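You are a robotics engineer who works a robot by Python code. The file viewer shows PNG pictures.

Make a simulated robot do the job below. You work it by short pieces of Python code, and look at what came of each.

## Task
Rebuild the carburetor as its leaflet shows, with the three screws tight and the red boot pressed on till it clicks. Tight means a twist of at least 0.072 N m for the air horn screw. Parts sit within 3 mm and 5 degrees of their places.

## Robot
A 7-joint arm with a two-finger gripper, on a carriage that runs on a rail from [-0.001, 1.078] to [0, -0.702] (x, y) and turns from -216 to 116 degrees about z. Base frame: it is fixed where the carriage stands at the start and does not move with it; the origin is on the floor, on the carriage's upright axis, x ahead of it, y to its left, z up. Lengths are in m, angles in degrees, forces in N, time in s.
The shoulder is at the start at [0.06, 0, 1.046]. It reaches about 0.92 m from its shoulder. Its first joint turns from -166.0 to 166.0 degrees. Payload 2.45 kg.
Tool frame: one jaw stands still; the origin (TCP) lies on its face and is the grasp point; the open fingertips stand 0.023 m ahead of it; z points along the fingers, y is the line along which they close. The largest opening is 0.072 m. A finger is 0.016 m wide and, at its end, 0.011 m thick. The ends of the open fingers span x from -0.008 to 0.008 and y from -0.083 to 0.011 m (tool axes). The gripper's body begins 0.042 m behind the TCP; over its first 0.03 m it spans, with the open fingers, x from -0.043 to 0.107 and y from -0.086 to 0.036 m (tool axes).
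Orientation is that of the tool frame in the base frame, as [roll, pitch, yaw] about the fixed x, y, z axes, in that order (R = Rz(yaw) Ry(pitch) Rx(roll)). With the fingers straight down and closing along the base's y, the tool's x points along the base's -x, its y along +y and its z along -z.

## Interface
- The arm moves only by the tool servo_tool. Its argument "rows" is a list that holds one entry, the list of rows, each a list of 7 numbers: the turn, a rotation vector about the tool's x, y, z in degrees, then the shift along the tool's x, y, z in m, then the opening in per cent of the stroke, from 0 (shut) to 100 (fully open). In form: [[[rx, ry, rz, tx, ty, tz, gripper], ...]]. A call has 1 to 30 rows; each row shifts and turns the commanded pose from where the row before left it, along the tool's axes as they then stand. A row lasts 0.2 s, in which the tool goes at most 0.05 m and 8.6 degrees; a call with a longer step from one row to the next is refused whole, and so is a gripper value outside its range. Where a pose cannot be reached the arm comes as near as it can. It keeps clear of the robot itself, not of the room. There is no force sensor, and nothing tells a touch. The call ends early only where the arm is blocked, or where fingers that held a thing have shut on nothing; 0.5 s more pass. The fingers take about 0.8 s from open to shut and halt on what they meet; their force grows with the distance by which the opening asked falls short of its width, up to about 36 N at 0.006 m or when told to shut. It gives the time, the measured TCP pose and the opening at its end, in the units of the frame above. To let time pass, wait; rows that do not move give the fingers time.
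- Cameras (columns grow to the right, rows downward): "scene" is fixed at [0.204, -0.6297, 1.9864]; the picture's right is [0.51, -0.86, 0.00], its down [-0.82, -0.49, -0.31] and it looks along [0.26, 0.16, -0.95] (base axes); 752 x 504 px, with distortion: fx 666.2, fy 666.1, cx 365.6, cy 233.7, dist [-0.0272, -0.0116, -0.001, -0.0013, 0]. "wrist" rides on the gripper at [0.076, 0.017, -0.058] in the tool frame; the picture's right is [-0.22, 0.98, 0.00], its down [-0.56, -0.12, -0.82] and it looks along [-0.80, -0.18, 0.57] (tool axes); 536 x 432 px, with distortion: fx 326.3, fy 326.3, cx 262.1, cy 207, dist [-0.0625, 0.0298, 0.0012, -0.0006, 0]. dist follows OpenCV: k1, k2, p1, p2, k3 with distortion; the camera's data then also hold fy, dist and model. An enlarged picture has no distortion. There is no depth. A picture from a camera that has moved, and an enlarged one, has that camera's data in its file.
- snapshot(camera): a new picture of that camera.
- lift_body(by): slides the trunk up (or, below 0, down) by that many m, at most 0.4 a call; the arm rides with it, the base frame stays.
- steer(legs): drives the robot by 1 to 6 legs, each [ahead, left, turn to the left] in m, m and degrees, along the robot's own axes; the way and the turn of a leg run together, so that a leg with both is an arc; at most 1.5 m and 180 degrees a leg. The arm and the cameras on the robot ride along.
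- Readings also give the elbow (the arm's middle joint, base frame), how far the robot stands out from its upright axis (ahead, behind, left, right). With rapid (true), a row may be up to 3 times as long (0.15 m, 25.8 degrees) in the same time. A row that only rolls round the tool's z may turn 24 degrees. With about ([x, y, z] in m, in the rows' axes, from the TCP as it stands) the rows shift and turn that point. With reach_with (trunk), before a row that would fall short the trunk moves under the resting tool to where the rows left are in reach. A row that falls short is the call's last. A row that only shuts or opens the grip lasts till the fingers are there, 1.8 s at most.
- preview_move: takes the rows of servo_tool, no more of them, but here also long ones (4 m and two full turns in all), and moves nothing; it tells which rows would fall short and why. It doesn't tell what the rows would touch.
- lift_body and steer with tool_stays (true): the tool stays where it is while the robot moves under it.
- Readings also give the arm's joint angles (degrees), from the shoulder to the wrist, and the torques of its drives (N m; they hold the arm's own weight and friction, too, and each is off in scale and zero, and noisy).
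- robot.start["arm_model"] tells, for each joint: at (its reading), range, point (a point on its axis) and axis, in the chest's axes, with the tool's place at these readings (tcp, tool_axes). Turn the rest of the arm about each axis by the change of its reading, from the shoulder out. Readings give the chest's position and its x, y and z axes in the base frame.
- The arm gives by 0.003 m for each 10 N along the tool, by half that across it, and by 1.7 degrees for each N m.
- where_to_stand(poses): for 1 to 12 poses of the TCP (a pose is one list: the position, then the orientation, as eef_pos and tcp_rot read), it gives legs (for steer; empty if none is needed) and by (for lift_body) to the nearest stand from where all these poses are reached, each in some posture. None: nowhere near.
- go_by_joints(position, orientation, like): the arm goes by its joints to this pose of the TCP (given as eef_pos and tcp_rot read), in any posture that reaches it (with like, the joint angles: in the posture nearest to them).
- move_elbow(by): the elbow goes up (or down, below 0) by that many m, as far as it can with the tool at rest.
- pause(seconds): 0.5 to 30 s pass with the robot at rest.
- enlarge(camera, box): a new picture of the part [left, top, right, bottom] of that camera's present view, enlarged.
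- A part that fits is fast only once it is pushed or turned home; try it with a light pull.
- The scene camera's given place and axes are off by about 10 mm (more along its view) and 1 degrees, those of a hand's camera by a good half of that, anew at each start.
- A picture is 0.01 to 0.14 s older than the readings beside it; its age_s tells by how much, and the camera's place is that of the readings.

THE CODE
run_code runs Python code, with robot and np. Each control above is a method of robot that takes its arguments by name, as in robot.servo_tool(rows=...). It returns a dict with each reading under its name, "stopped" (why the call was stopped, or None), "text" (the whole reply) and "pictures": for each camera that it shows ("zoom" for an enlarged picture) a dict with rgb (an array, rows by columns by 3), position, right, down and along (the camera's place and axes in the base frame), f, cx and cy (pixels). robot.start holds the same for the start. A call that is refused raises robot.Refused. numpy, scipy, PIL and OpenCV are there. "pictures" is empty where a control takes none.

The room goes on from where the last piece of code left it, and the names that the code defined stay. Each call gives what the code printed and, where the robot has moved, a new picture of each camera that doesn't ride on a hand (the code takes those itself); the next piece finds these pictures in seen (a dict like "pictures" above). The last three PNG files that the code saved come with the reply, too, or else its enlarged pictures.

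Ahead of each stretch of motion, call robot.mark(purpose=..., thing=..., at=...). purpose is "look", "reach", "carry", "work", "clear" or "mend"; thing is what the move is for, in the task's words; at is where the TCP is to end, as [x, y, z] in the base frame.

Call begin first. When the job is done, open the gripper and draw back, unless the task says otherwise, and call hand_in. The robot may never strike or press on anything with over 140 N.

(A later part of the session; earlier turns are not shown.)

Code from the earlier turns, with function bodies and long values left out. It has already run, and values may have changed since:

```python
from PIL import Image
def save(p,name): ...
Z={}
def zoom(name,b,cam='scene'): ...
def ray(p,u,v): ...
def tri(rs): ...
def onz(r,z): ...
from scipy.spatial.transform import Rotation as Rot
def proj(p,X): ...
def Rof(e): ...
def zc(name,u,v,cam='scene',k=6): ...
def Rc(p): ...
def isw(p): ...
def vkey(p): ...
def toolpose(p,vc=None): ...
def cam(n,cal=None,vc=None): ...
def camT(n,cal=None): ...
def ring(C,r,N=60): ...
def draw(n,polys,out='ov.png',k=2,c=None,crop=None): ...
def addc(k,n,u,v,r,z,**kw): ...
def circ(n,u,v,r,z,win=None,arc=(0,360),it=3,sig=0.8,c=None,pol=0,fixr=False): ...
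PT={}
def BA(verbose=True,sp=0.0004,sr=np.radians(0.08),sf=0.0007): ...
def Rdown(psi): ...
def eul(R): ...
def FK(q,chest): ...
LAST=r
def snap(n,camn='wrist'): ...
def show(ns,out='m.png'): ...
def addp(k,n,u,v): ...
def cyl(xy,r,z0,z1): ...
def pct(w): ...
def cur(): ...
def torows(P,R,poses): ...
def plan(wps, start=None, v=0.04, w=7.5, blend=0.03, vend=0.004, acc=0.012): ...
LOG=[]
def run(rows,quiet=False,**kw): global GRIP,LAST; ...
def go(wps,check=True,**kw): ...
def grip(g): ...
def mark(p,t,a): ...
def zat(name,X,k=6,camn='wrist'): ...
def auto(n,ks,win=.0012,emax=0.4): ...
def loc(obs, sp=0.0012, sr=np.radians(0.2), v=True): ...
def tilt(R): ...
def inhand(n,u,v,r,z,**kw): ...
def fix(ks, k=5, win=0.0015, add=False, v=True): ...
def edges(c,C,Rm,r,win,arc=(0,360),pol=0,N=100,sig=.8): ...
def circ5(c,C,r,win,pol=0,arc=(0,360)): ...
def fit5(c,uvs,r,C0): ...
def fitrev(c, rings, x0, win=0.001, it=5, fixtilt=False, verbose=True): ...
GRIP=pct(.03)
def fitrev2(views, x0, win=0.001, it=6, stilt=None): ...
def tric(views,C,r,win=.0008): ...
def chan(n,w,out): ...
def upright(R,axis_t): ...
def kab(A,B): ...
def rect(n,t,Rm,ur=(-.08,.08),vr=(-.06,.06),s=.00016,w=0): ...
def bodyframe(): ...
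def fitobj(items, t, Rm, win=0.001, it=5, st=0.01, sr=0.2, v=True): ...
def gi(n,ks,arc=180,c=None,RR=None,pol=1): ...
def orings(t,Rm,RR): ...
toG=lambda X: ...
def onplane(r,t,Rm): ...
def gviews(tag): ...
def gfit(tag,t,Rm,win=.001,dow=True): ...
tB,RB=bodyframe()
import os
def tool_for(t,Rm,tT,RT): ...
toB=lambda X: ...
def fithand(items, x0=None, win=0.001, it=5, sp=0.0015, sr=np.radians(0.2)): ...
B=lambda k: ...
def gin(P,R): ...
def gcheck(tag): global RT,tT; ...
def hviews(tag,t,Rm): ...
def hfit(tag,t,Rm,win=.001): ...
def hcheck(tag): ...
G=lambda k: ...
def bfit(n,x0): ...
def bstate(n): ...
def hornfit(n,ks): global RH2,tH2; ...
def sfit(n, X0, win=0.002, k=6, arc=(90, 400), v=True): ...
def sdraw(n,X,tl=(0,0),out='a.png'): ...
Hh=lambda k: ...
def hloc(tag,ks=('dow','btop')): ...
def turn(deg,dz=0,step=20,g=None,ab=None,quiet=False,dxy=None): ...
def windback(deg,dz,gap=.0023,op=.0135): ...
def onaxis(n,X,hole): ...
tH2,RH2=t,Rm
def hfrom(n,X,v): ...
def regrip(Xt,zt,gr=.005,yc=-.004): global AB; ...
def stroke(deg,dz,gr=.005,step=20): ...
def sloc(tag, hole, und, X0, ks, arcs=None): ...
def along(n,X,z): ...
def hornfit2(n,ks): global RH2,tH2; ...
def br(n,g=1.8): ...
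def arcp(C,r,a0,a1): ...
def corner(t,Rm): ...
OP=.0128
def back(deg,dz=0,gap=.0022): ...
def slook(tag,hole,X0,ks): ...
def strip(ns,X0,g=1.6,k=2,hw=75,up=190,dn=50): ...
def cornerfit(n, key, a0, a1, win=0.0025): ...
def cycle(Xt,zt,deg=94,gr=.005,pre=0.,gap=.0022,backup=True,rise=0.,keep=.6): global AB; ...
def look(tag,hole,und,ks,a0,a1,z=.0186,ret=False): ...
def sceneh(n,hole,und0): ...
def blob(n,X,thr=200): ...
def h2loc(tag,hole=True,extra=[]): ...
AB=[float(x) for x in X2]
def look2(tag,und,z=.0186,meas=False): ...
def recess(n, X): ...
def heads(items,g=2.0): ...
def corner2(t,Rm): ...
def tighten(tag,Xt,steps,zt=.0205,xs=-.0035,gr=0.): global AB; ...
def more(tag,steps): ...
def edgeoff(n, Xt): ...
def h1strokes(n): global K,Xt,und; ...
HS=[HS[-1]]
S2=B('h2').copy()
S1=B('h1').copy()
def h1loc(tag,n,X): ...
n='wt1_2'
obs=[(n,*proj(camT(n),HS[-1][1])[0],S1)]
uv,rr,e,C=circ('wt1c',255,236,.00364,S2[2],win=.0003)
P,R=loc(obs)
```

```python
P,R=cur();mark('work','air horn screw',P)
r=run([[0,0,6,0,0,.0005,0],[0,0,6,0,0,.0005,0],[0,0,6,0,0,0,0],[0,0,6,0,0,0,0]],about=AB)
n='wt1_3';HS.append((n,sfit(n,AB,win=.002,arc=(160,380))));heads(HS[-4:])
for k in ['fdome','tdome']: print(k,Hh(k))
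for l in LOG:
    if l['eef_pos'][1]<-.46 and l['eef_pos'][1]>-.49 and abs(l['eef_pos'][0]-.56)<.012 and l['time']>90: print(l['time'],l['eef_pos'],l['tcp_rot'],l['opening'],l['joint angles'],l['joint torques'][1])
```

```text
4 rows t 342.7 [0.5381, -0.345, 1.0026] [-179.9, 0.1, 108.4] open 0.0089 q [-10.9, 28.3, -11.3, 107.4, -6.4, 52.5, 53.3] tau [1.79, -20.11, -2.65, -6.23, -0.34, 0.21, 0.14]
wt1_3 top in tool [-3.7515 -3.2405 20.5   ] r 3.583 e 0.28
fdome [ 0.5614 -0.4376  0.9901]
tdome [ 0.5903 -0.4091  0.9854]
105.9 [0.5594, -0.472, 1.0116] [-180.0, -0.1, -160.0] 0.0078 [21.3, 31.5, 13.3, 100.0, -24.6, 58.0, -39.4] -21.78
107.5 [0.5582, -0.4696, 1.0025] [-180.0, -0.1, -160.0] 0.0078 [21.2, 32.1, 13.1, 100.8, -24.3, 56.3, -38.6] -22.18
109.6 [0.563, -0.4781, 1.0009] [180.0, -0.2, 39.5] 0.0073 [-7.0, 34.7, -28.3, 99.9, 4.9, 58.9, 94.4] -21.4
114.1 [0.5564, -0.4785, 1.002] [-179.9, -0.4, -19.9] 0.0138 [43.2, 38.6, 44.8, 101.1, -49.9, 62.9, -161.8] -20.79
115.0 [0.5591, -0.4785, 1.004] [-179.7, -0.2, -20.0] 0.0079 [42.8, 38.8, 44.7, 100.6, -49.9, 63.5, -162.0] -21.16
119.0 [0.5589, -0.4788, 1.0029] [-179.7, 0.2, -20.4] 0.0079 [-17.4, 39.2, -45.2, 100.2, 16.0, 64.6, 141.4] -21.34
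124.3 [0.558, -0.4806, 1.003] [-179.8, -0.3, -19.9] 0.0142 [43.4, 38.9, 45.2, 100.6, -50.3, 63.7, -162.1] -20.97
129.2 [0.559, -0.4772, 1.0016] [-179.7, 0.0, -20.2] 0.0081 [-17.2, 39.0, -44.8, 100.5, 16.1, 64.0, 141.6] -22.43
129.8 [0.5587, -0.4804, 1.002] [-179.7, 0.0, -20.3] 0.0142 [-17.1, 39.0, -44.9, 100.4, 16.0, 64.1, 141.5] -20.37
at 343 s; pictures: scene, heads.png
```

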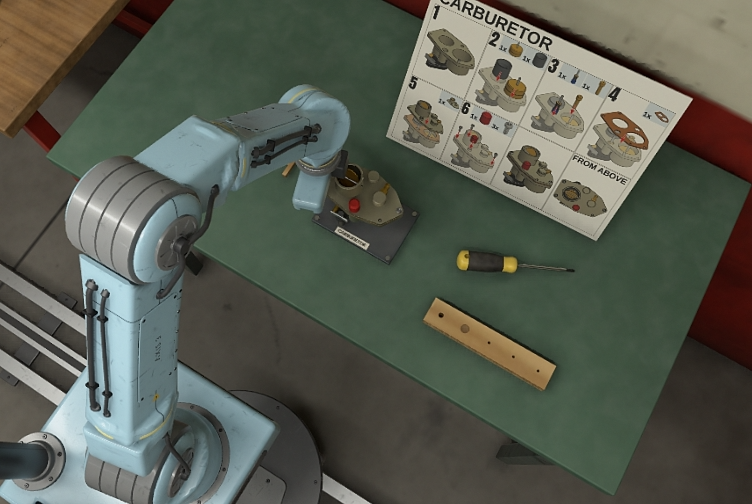

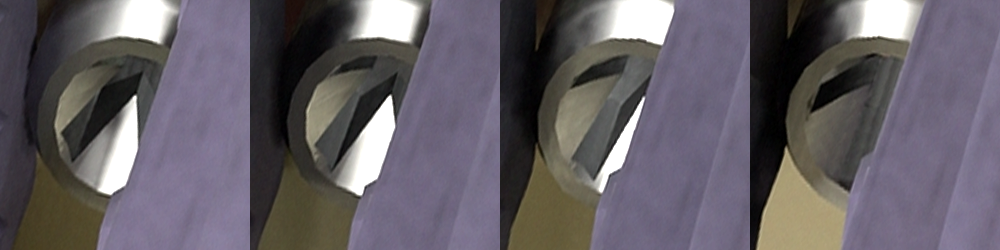

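```python
P,R=cur()
mark('clear','air horn screw',[P[0],P[1],1.045])
run([[0,0,0,0,0,0,pct(OP)],[0,0,0,0,.002,-.0012,pct(OP)]])
P,R=cur();und=.0014
S=B('h3').copy();S[2]=tH2[2]+und+.004
R1=Rdown(340);P1=S-R1@np.array([0,-.0068,.0265]);g=pct(.0145)
mark('reach','air horn screw',P1)
wp=[(P+[-.0005,.002,.010],Rdown(112),None),([.531,-.344,1.048],Rdown(140),None),([.538,-.41,1.054],Rdown(215),g),([.556,-.476,1.045],Rdown(290),g),(P1+[0,0,.008],Rdown(334),g),(P1,R1,g)]
rows=plan(wp,w=8.45,blend=.02,vend=.003);print(len(rows))
go(wp,w=8.45,blend=.02,vend=.003)
Xt=sloc('m0','h3',und,[0,-.0068,.0265],['htop'],{'htop':(-100,100)})
snap('w0')
```

```text
2 rows t 343.6 [0.5396, -0.3444, 1.0036] [180.0, 0.1, 108.3] open 0.0132 q [-11.0, 28.3, -11.3, 107.1, -6.5, 52.7, 53.4] tau [0.46, -19.72, -1.32, -7.26, -0.19, 0.35, 0.04]
29
29 rows t 349.9 [0.5589, -0.4799, 1.0078] [179.9, -0.3, -20.3] open 0.0132 q [37.8, 35.6, 36.2, 100.2, -42.6, 61.2, -166.8] tau [0.58, -21.08, 3.45, -6.88, 0.1, 0.03, 0.06]
loc [ 0.9697  1.1766 -0.6995] [-0.1279  0.03   -0.1462] res 0.27
top in tool [-0.87 -6.63 24.89] tips over flange 7.33 tilt [  0.2544  -0.3895 -20.2971]
at 350 s; pictures: scene, wm0.png, w0.png
```

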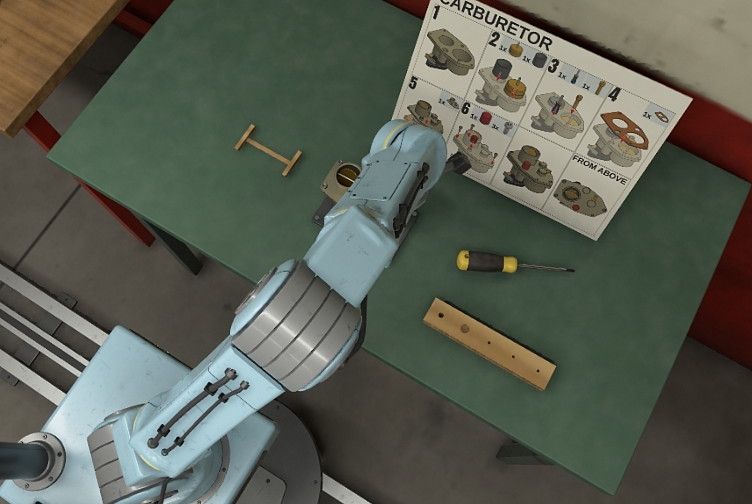

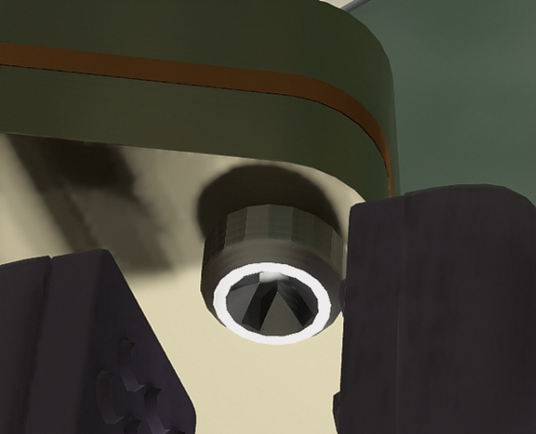

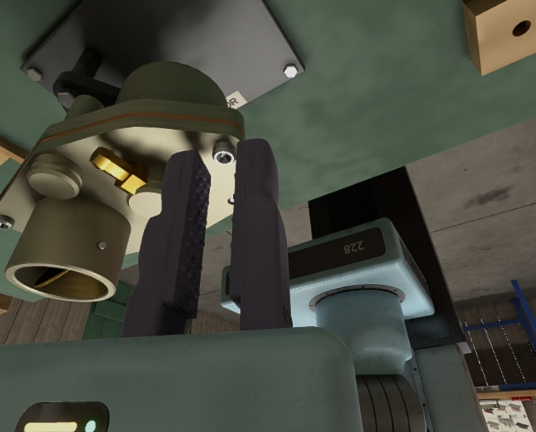

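```python
S=B('h3').copy();S[2]=tH2[2]+und+.004
draw('wm0',[ring(B('h3'),.007),ring(PT['H3'],.007),ring(S,.00364),ring(S-[0,0,.004],.0045)],'ov.png')
print(PT['H3']-B('h3'),LAST['text'])
```

```text
[ 0.0003 -0.0001  0.0076] time: 349.9
eef_pos: [0.5589, -0.4799, 1.0078]
tcp_rot: [179.9, -0.3, -20.3]
opening: 0.0132
joint angles: [37.8, 35.6, 36.2, 100.2, -42.6, 61.2, -166.8]
joint torques: [0.58, -21.08, 3.45, -6.88, 0.1, 0.03, 0.06]
elbow: [0.2802, -0.5086, 1.359]
joints allow a turn about the tool's z of: [360.0, -10.0]
trunk travel left (down, up): [-0.53, 0.06]
robot x, y, heading: [0.0006, -0.3643, -0.1]
stands out: [0.654, 0.228, 1.653, 0.547]
chest position: [-0.0006, -0.3658, 1.0475]
chest axes: [[1.0, 0.0, 0.0002], [0.0, 1.0, 0.0], [-0.0002, 0.0, 1.0]]
at 350 s; pictures: ov.png
```

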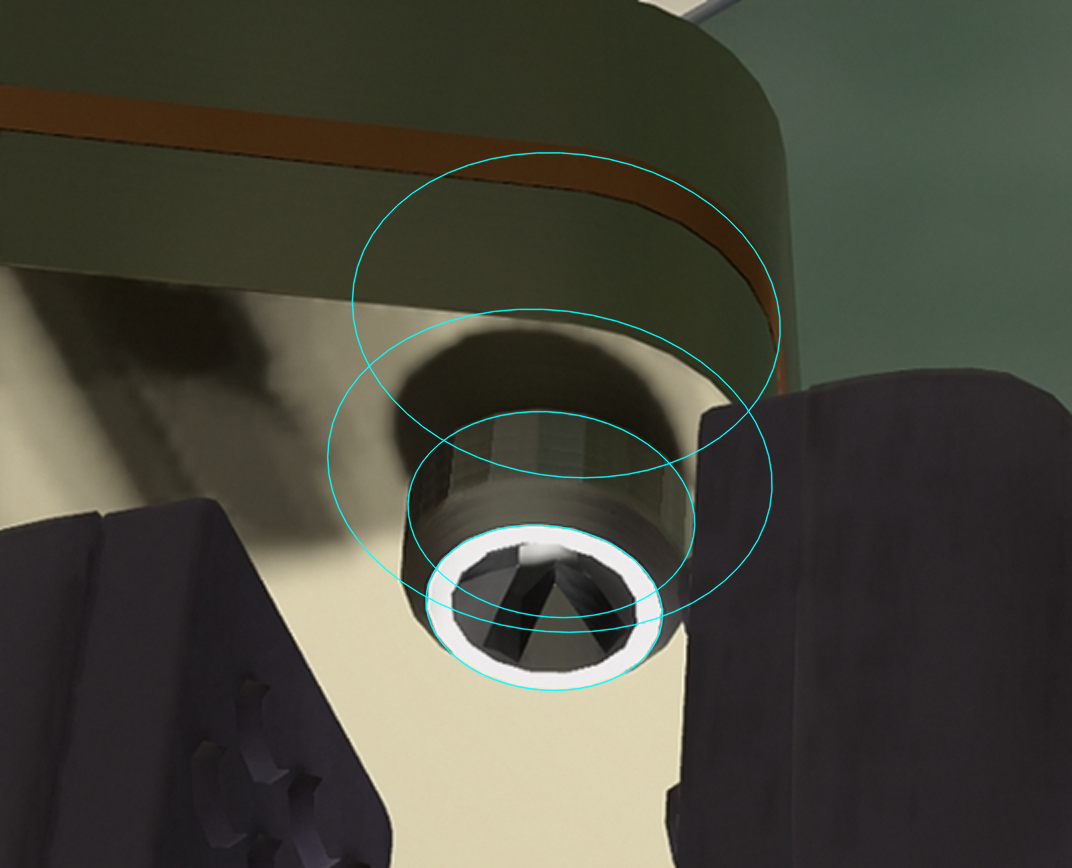

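```python
P,R=cur();mark('work','air horn screw',P-[0,0,.005])
zt=.0200;dz=float(Xt[2]-zt)
rows=[[0,0,0,float(Xt[0]),0,dz*.5,GRIP],[0,0,0,0,-.0004,dz*.4,GRIP]]
rows+=regrip([0,Xt[1]+.0004,zt+dz*.1],zt,gr=.004)+stroke(360,.0008,gr=.004)
run(rows,about=[0,-.004,zt])
X=sfit('wm1',[0,-.0036,zt],win=.0025,arc=(160,380))
HS=[('wm0',onz(ray(camT('wm0'),272,303),.025)),('wm1',X)]
heads(HS)
```

```text
22 rows t 355.3 [0.5589, -0.477, 1.0032] [-180.0, 0.2, -20.6] open 0.0071 q [-24.3, 44.5, -57.6, 100.5, 23.4, 70.8, 131.8] tau [1.84, -21.99, -8.05, -7.27, -0.21, -0.36, 0.08]
wm1 top in tool [ 2.0464 -3.0762 20.    ] r 3.558 e 0.17
at 355 s; pictures: scene, heads.png
```

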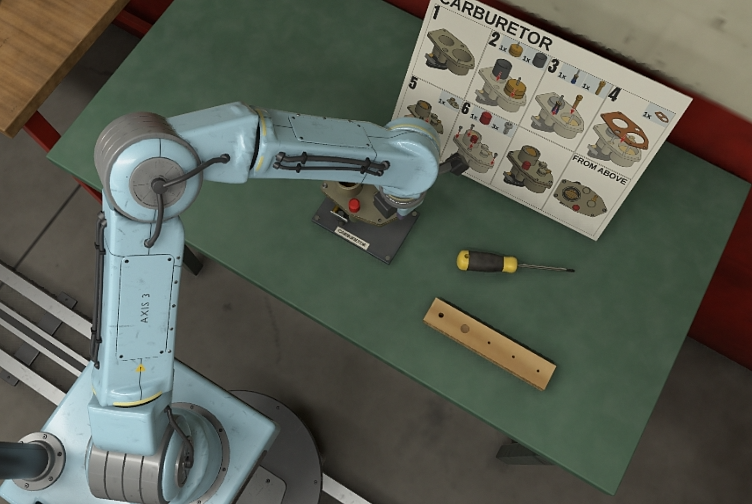

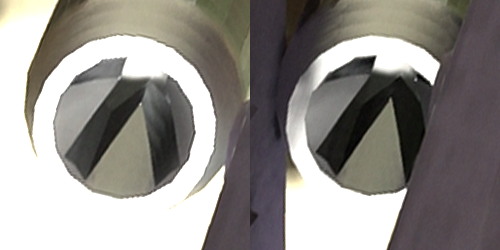

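```python
und=.00065
Xt=sloc('m2','h3',und,[0.001,-.0036,.020],['htop'],{'htop':(-100,100)})
S=B('h3').copy();S[2]=tH2[2]+und+.004
draw('wm2',[ring(B('h3'),.007),ring(PT['H3'],.007),ring(S,.00364),ring(S-[0,0,.004],.0045)],'ov.png')
print([l for l in LAST['text'].split('\n') if 'allow' in l])
```

```text
loc [ 0.7748  0.1957 -0.8341] [-0.0841  0.0212 -0.0932] res 0.16
top in tool [ 1.46 -3.29 20.57] tips over flange 2.24 tilt [ -0.2151  -0.0772 -20.4295]
["joints allow a turn about the tool's z of: [120.0, -360.0]"]
at 355 s; pictures: wm2.png, ov.png
```

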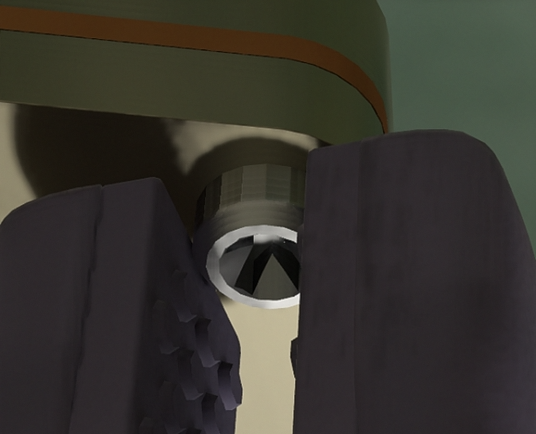

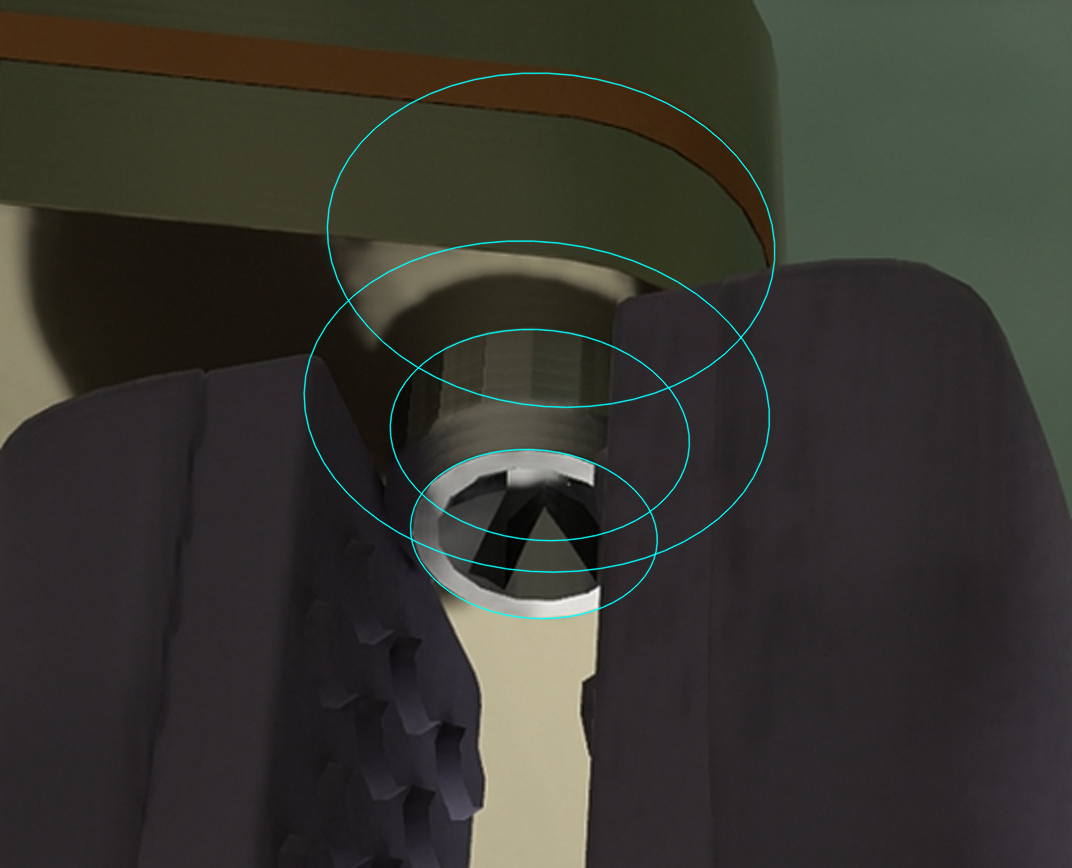

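```python
P,R=cur();mark('work','air horn screw',P)
op=.015;gap=.0034;deg=350;n=22
rows=[[0,0,0,0,0,0,pct(op)],[0,0,0,.0011,gap,0,pct(op)]]+[[0,0,-deg/n,0,0,0,pct(op)] for i in range(n)]
run(rows,about=[0,-.0069,.0205])
Xt=sloc('m3','h3',und,[0,-.0069,.0205],['htop'],{'htop':(-110,90)})
print([l for l in LAST['text'].split('\n') if 'allow' in l])
```

```text
24 rows t 360.8 [0.5574, -0.4815, 1.0047] [179.9, -0.4, -29.7] open 0.0154 q [36.9, 35.3, 34.5, 100.9, -41.2, 59.9, -157.7] tau [0.81, -20.29, 3.1, -7.54, 0.07, 0.19, 0.07]
loc [ 1.4919  0.2546 -0.909 ] [-0.0746  0.0212 -0.1141] res 0.16
top in tool [ 0.17 -7.19 21.32] tips over flange 2.99 tilt [  0.256   -0.2614 -29.775 ]
["joints allow a turn about the tool's z of: [360.0, -30.0]"]
at 361 s; pictures: scene, wm3.png
```

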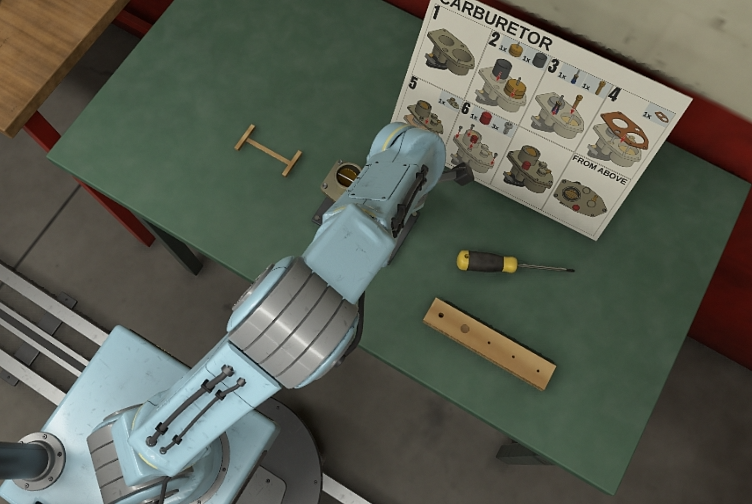

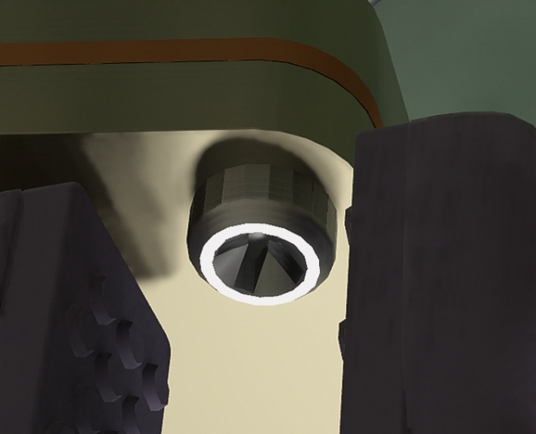

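```python
P,R=cur();mark('work','air horn screw',P-[0,0,.0015])
zt=.0204;HS=[('wm3',Xt)]
run(regrip(Xt,zt,gr=0.,yc=-.0038)+stroke(300,.00067,gr=0.),about=[0,-.0038,zt])
X=sfit('wm4',[0,-.0036,zt],win=.003,arc=(160,380));HS.append(('wm4',X))
save(Z['wm4'],'a.png');heads(HS,1.6)
print([l for l in LAST['text'].split('\n') if 'allow' in l])
```

```text
17 rows t 365.0 [0.5623, -0.478, 1.0032] [180.0, -0.1, 29.7] open 0.0076 q [-16.1, 38.5, -42.8, 99.8, 14.2, 63.4, 93.7] tau [1.94, -21.89, -5.64, -8.16, -0.12, -0.47, 0.1]
wm4 top in tool [ 1.2156 -3.283  20.4   ] r 3.579 e 0.17
["joints allow a turn about the tool's z of: [160.0, -320.0]"]
at 365 s; pictures: scene, a.png, heads.png
```

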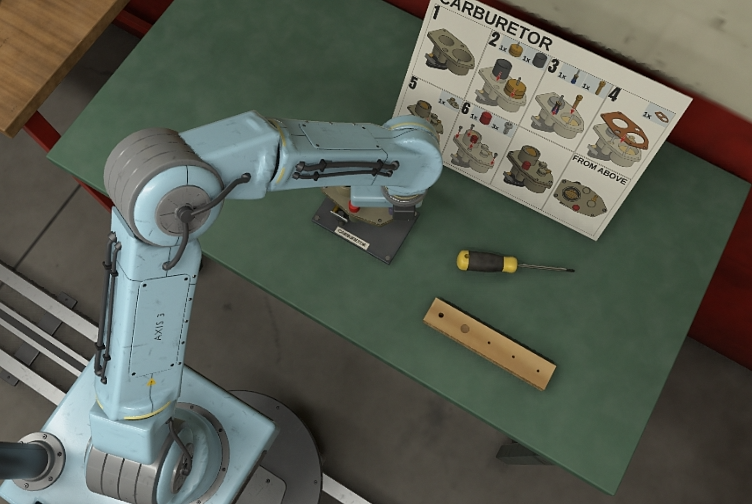

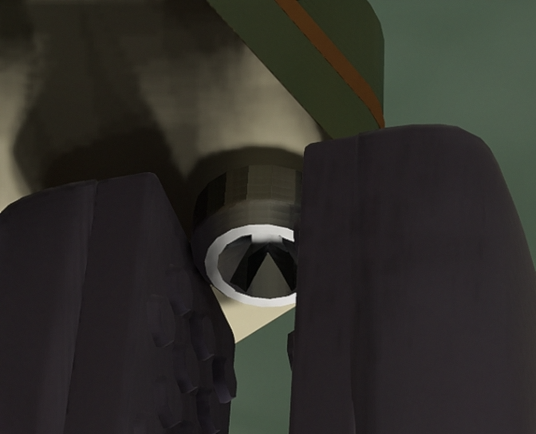

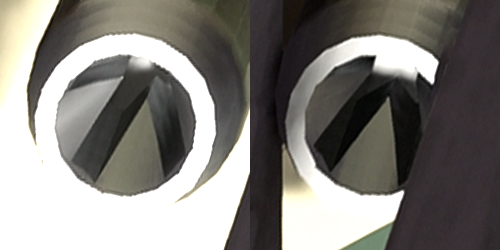

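```python
AB=[.0006,-.0036,.0205]
more('m5',[18,18])
for n,X in HS[1:]: print(n,X)
```

```text
turn 18 0.0071 11.4 [2.53, -21.55, -7.18, -9.07, -0.1, -1.02, 0.14]
wm5_0 top in tool [ 0.9232 -3.1698 20.5   ] r 3.581 e 0.16
turn 18 0.0085 -6.2 [2.31, -20.86, -6.73, -6.62, -0.19, 0.02, 0.17]
wm5_1 top in tool [ 0.4156 -3.2201 20.5   ] r 3.590 e 0.20
wm4 [ 0.0012 -0.0033  0.0204]
wm5_0 [ 0.0009 -0.0032  0.0205]
wm5_1 [ 0.0004 -0.0032  0.0205]
at 366 s; pictures: scene, heads.png
```

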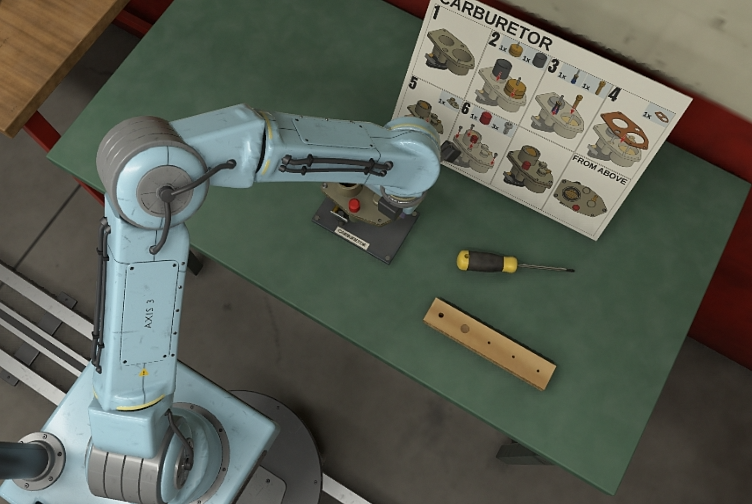

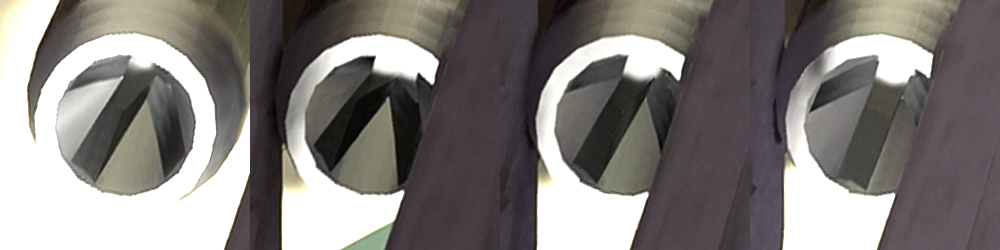

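```python
und=0.
Xt=sloc('m6','h3',und,[0.0004,-.0034,.0205],['htop'],{'htop':(-90,100)})
S=B('h3').copy();S[2]=tH2[2]+und+.004
draw('wm6',[ring(B('h3'),.007),ring(PT['H3'],.007),ring(S,.00364),ring(S-[0,0,.004],.0045)],'ov.png')
snap('w0')
```

```text
loc [ 0.923   0.4955 -0.514 ] [-0.0652  0.0161 -0.0821] res 0.12
top in tool [-0.08 -3.41 20.97] tips over flange 1.98 tilt [ 0.1529 -0.1344 -6.1424]
at 366 s; pictures: wm6.png, ov.png, w0.png
```

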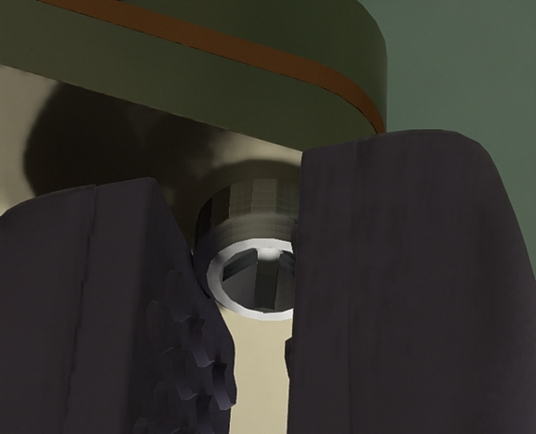

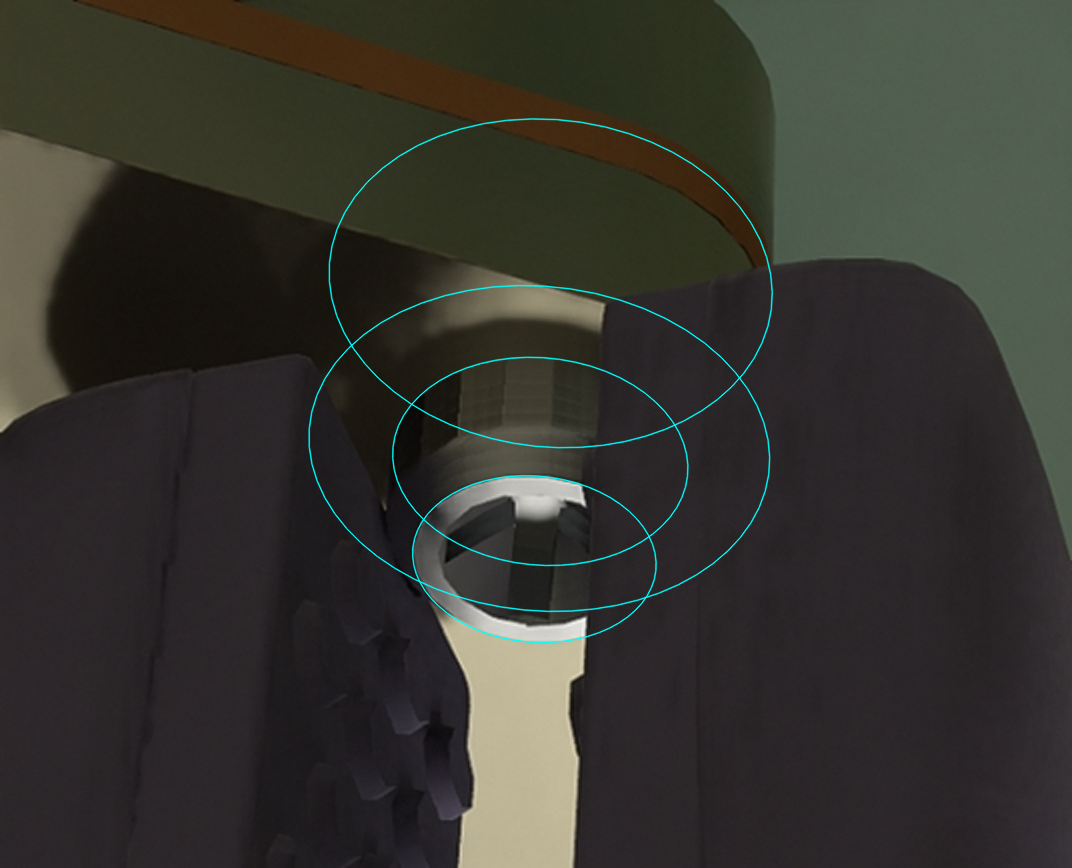

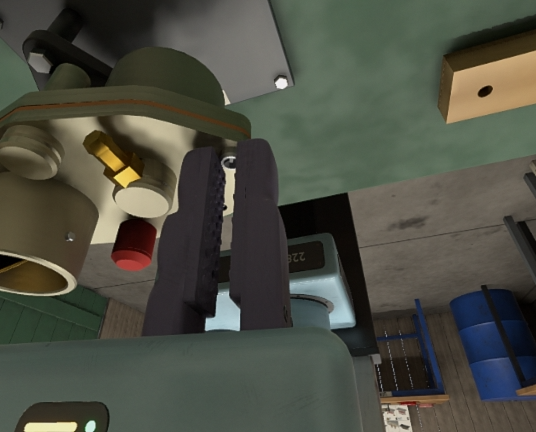

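```python
E=[.46,-.29,1.15]
mark('clear','air horn screw',E)
run([[0,0,0,0,0,0,pct(.015)],[0,0,0,0,.003,-.0012,pct(.015)]])
P,R=cur()
go([(P+[0,0,.02],None,None),(P+[-.005,.005,.085],None,pct(.035)),(E,Rdown(30),100.)],blend=.03)
zc('sf',362,193)
zc('sl',530,120,k=2)
snap('w0')
```

```text
2 rows t 367.5 [0.5607, -0.4824, 1.0054] [180.0, -0.1, -6.2] open 0.0153 q [-21.5, 42.5, -53.2, 100.0, 20.9, 68.3, 120.9] tau [1.01, -20.73, -5.53, -6.49, 0.02, 0.2, -0.01]
11 rows t 370.2 [0.4588, -0.2884, 1.1494] [179.7, 0.2, 30.1] open 0.0699 q [-58.8, 14.3, -57.1, 107.8, -8.6, 76.6, 125.3] tau [1.41, -11.82, -2.01, -8.55, -0.03, 0.38, -0.01]
at 370 s; pictures: scene, sf.png, sl.png, w0.png
```

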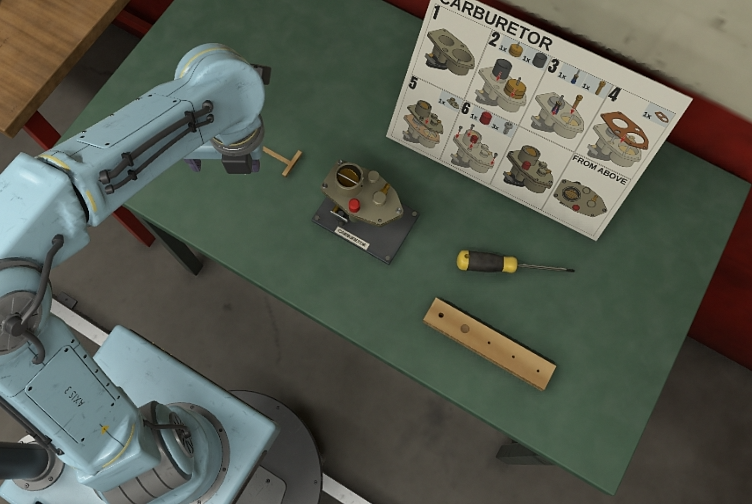

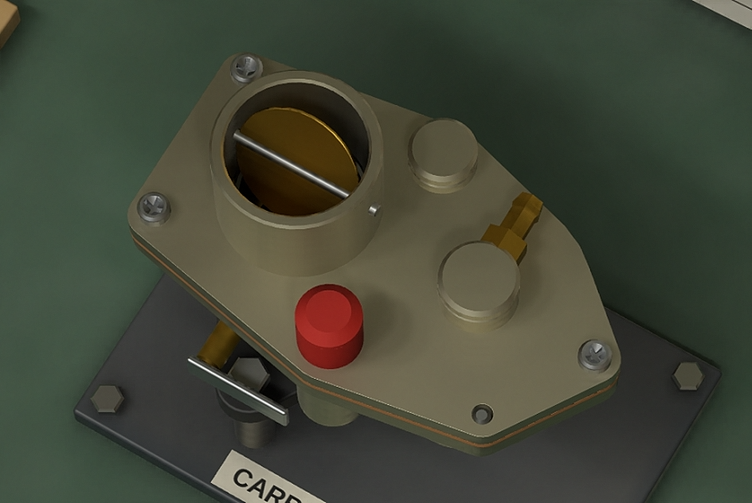

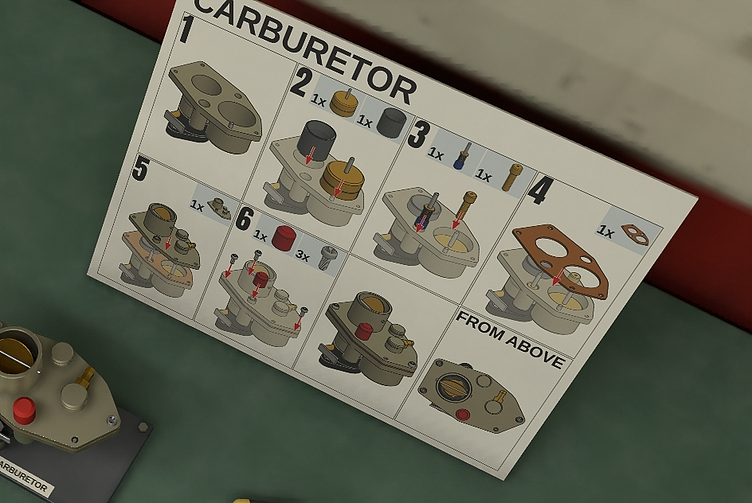

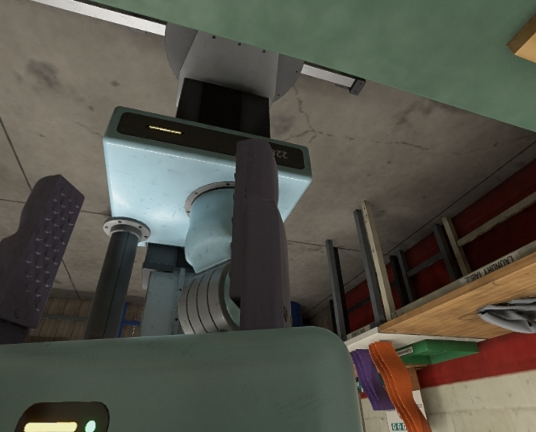

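```python
hornfit2('sf',['htop','dow','btop']);print('horn vs body mm',(tH2-tB)*1000,'deg',np.degrees(Rot.from_matrix(RB.T@RH2).magnitude()))
draw('sf',[ring(np.r_[B(h)[:2],tH2[2]+.004],.00364) for h in ['h1','h2','h3']]+[ring(Hh('btop'),.006),ring(Hh('htop'),.01925)])
a=robot.start['pictures']['scene']['rgb'];b=seen['scene']['rgb']
Image.fromarray(np.vstack([a,b])).save('a.png')
```

```text
obj [ 0.5612 -0.4093  0.9774] d [-0.0304  0.0965 -0.    ] [ 0.      0.     -0.0022] [(-0.01, 0.03), (0.02, 0.02), (0.01, 0.01)]
H1 off mm [-0.6235 -0.2165]
H2 off mm [-0.6257  0.1411]
H3 off mm [ 0.2992 -0.032 ]
horn vs body mm [-0.1776 -0.0349  7.6   ] deg 0.4268563703299806
at 370 s; pictures: ov.png, a.png
```

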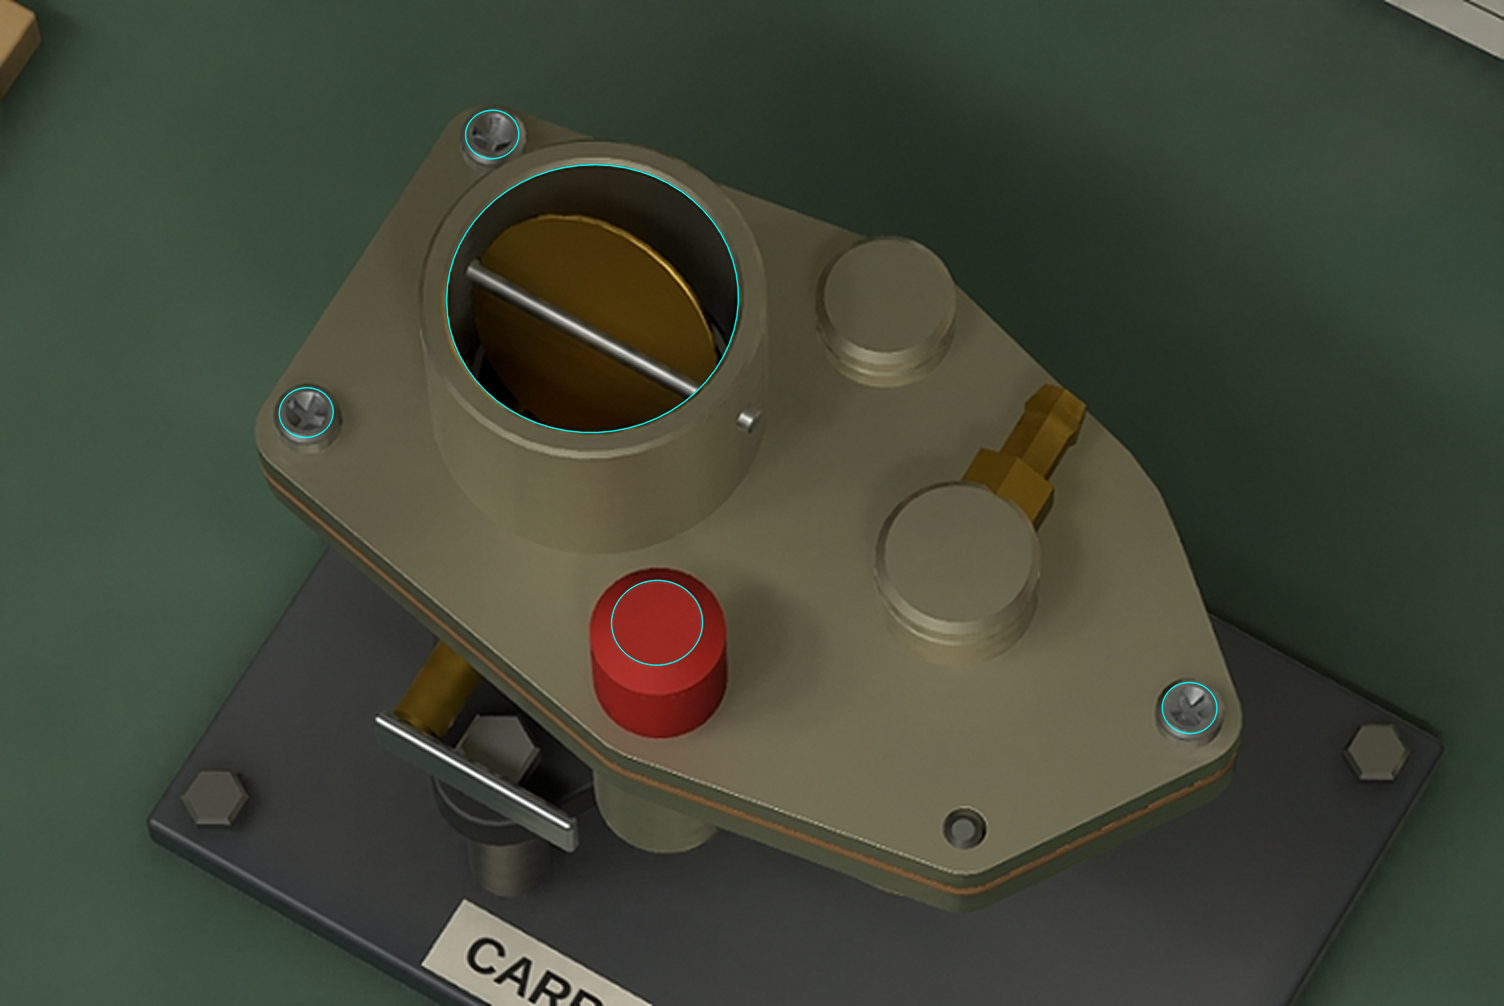

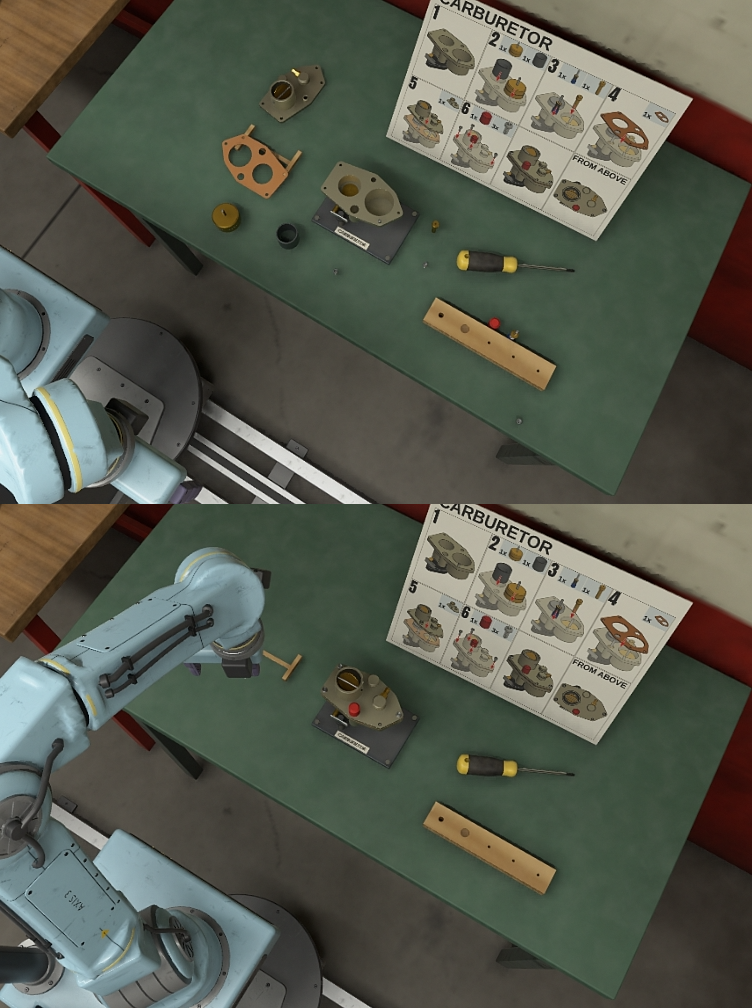

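Request:
hand_in()

```text
Handed in.
```

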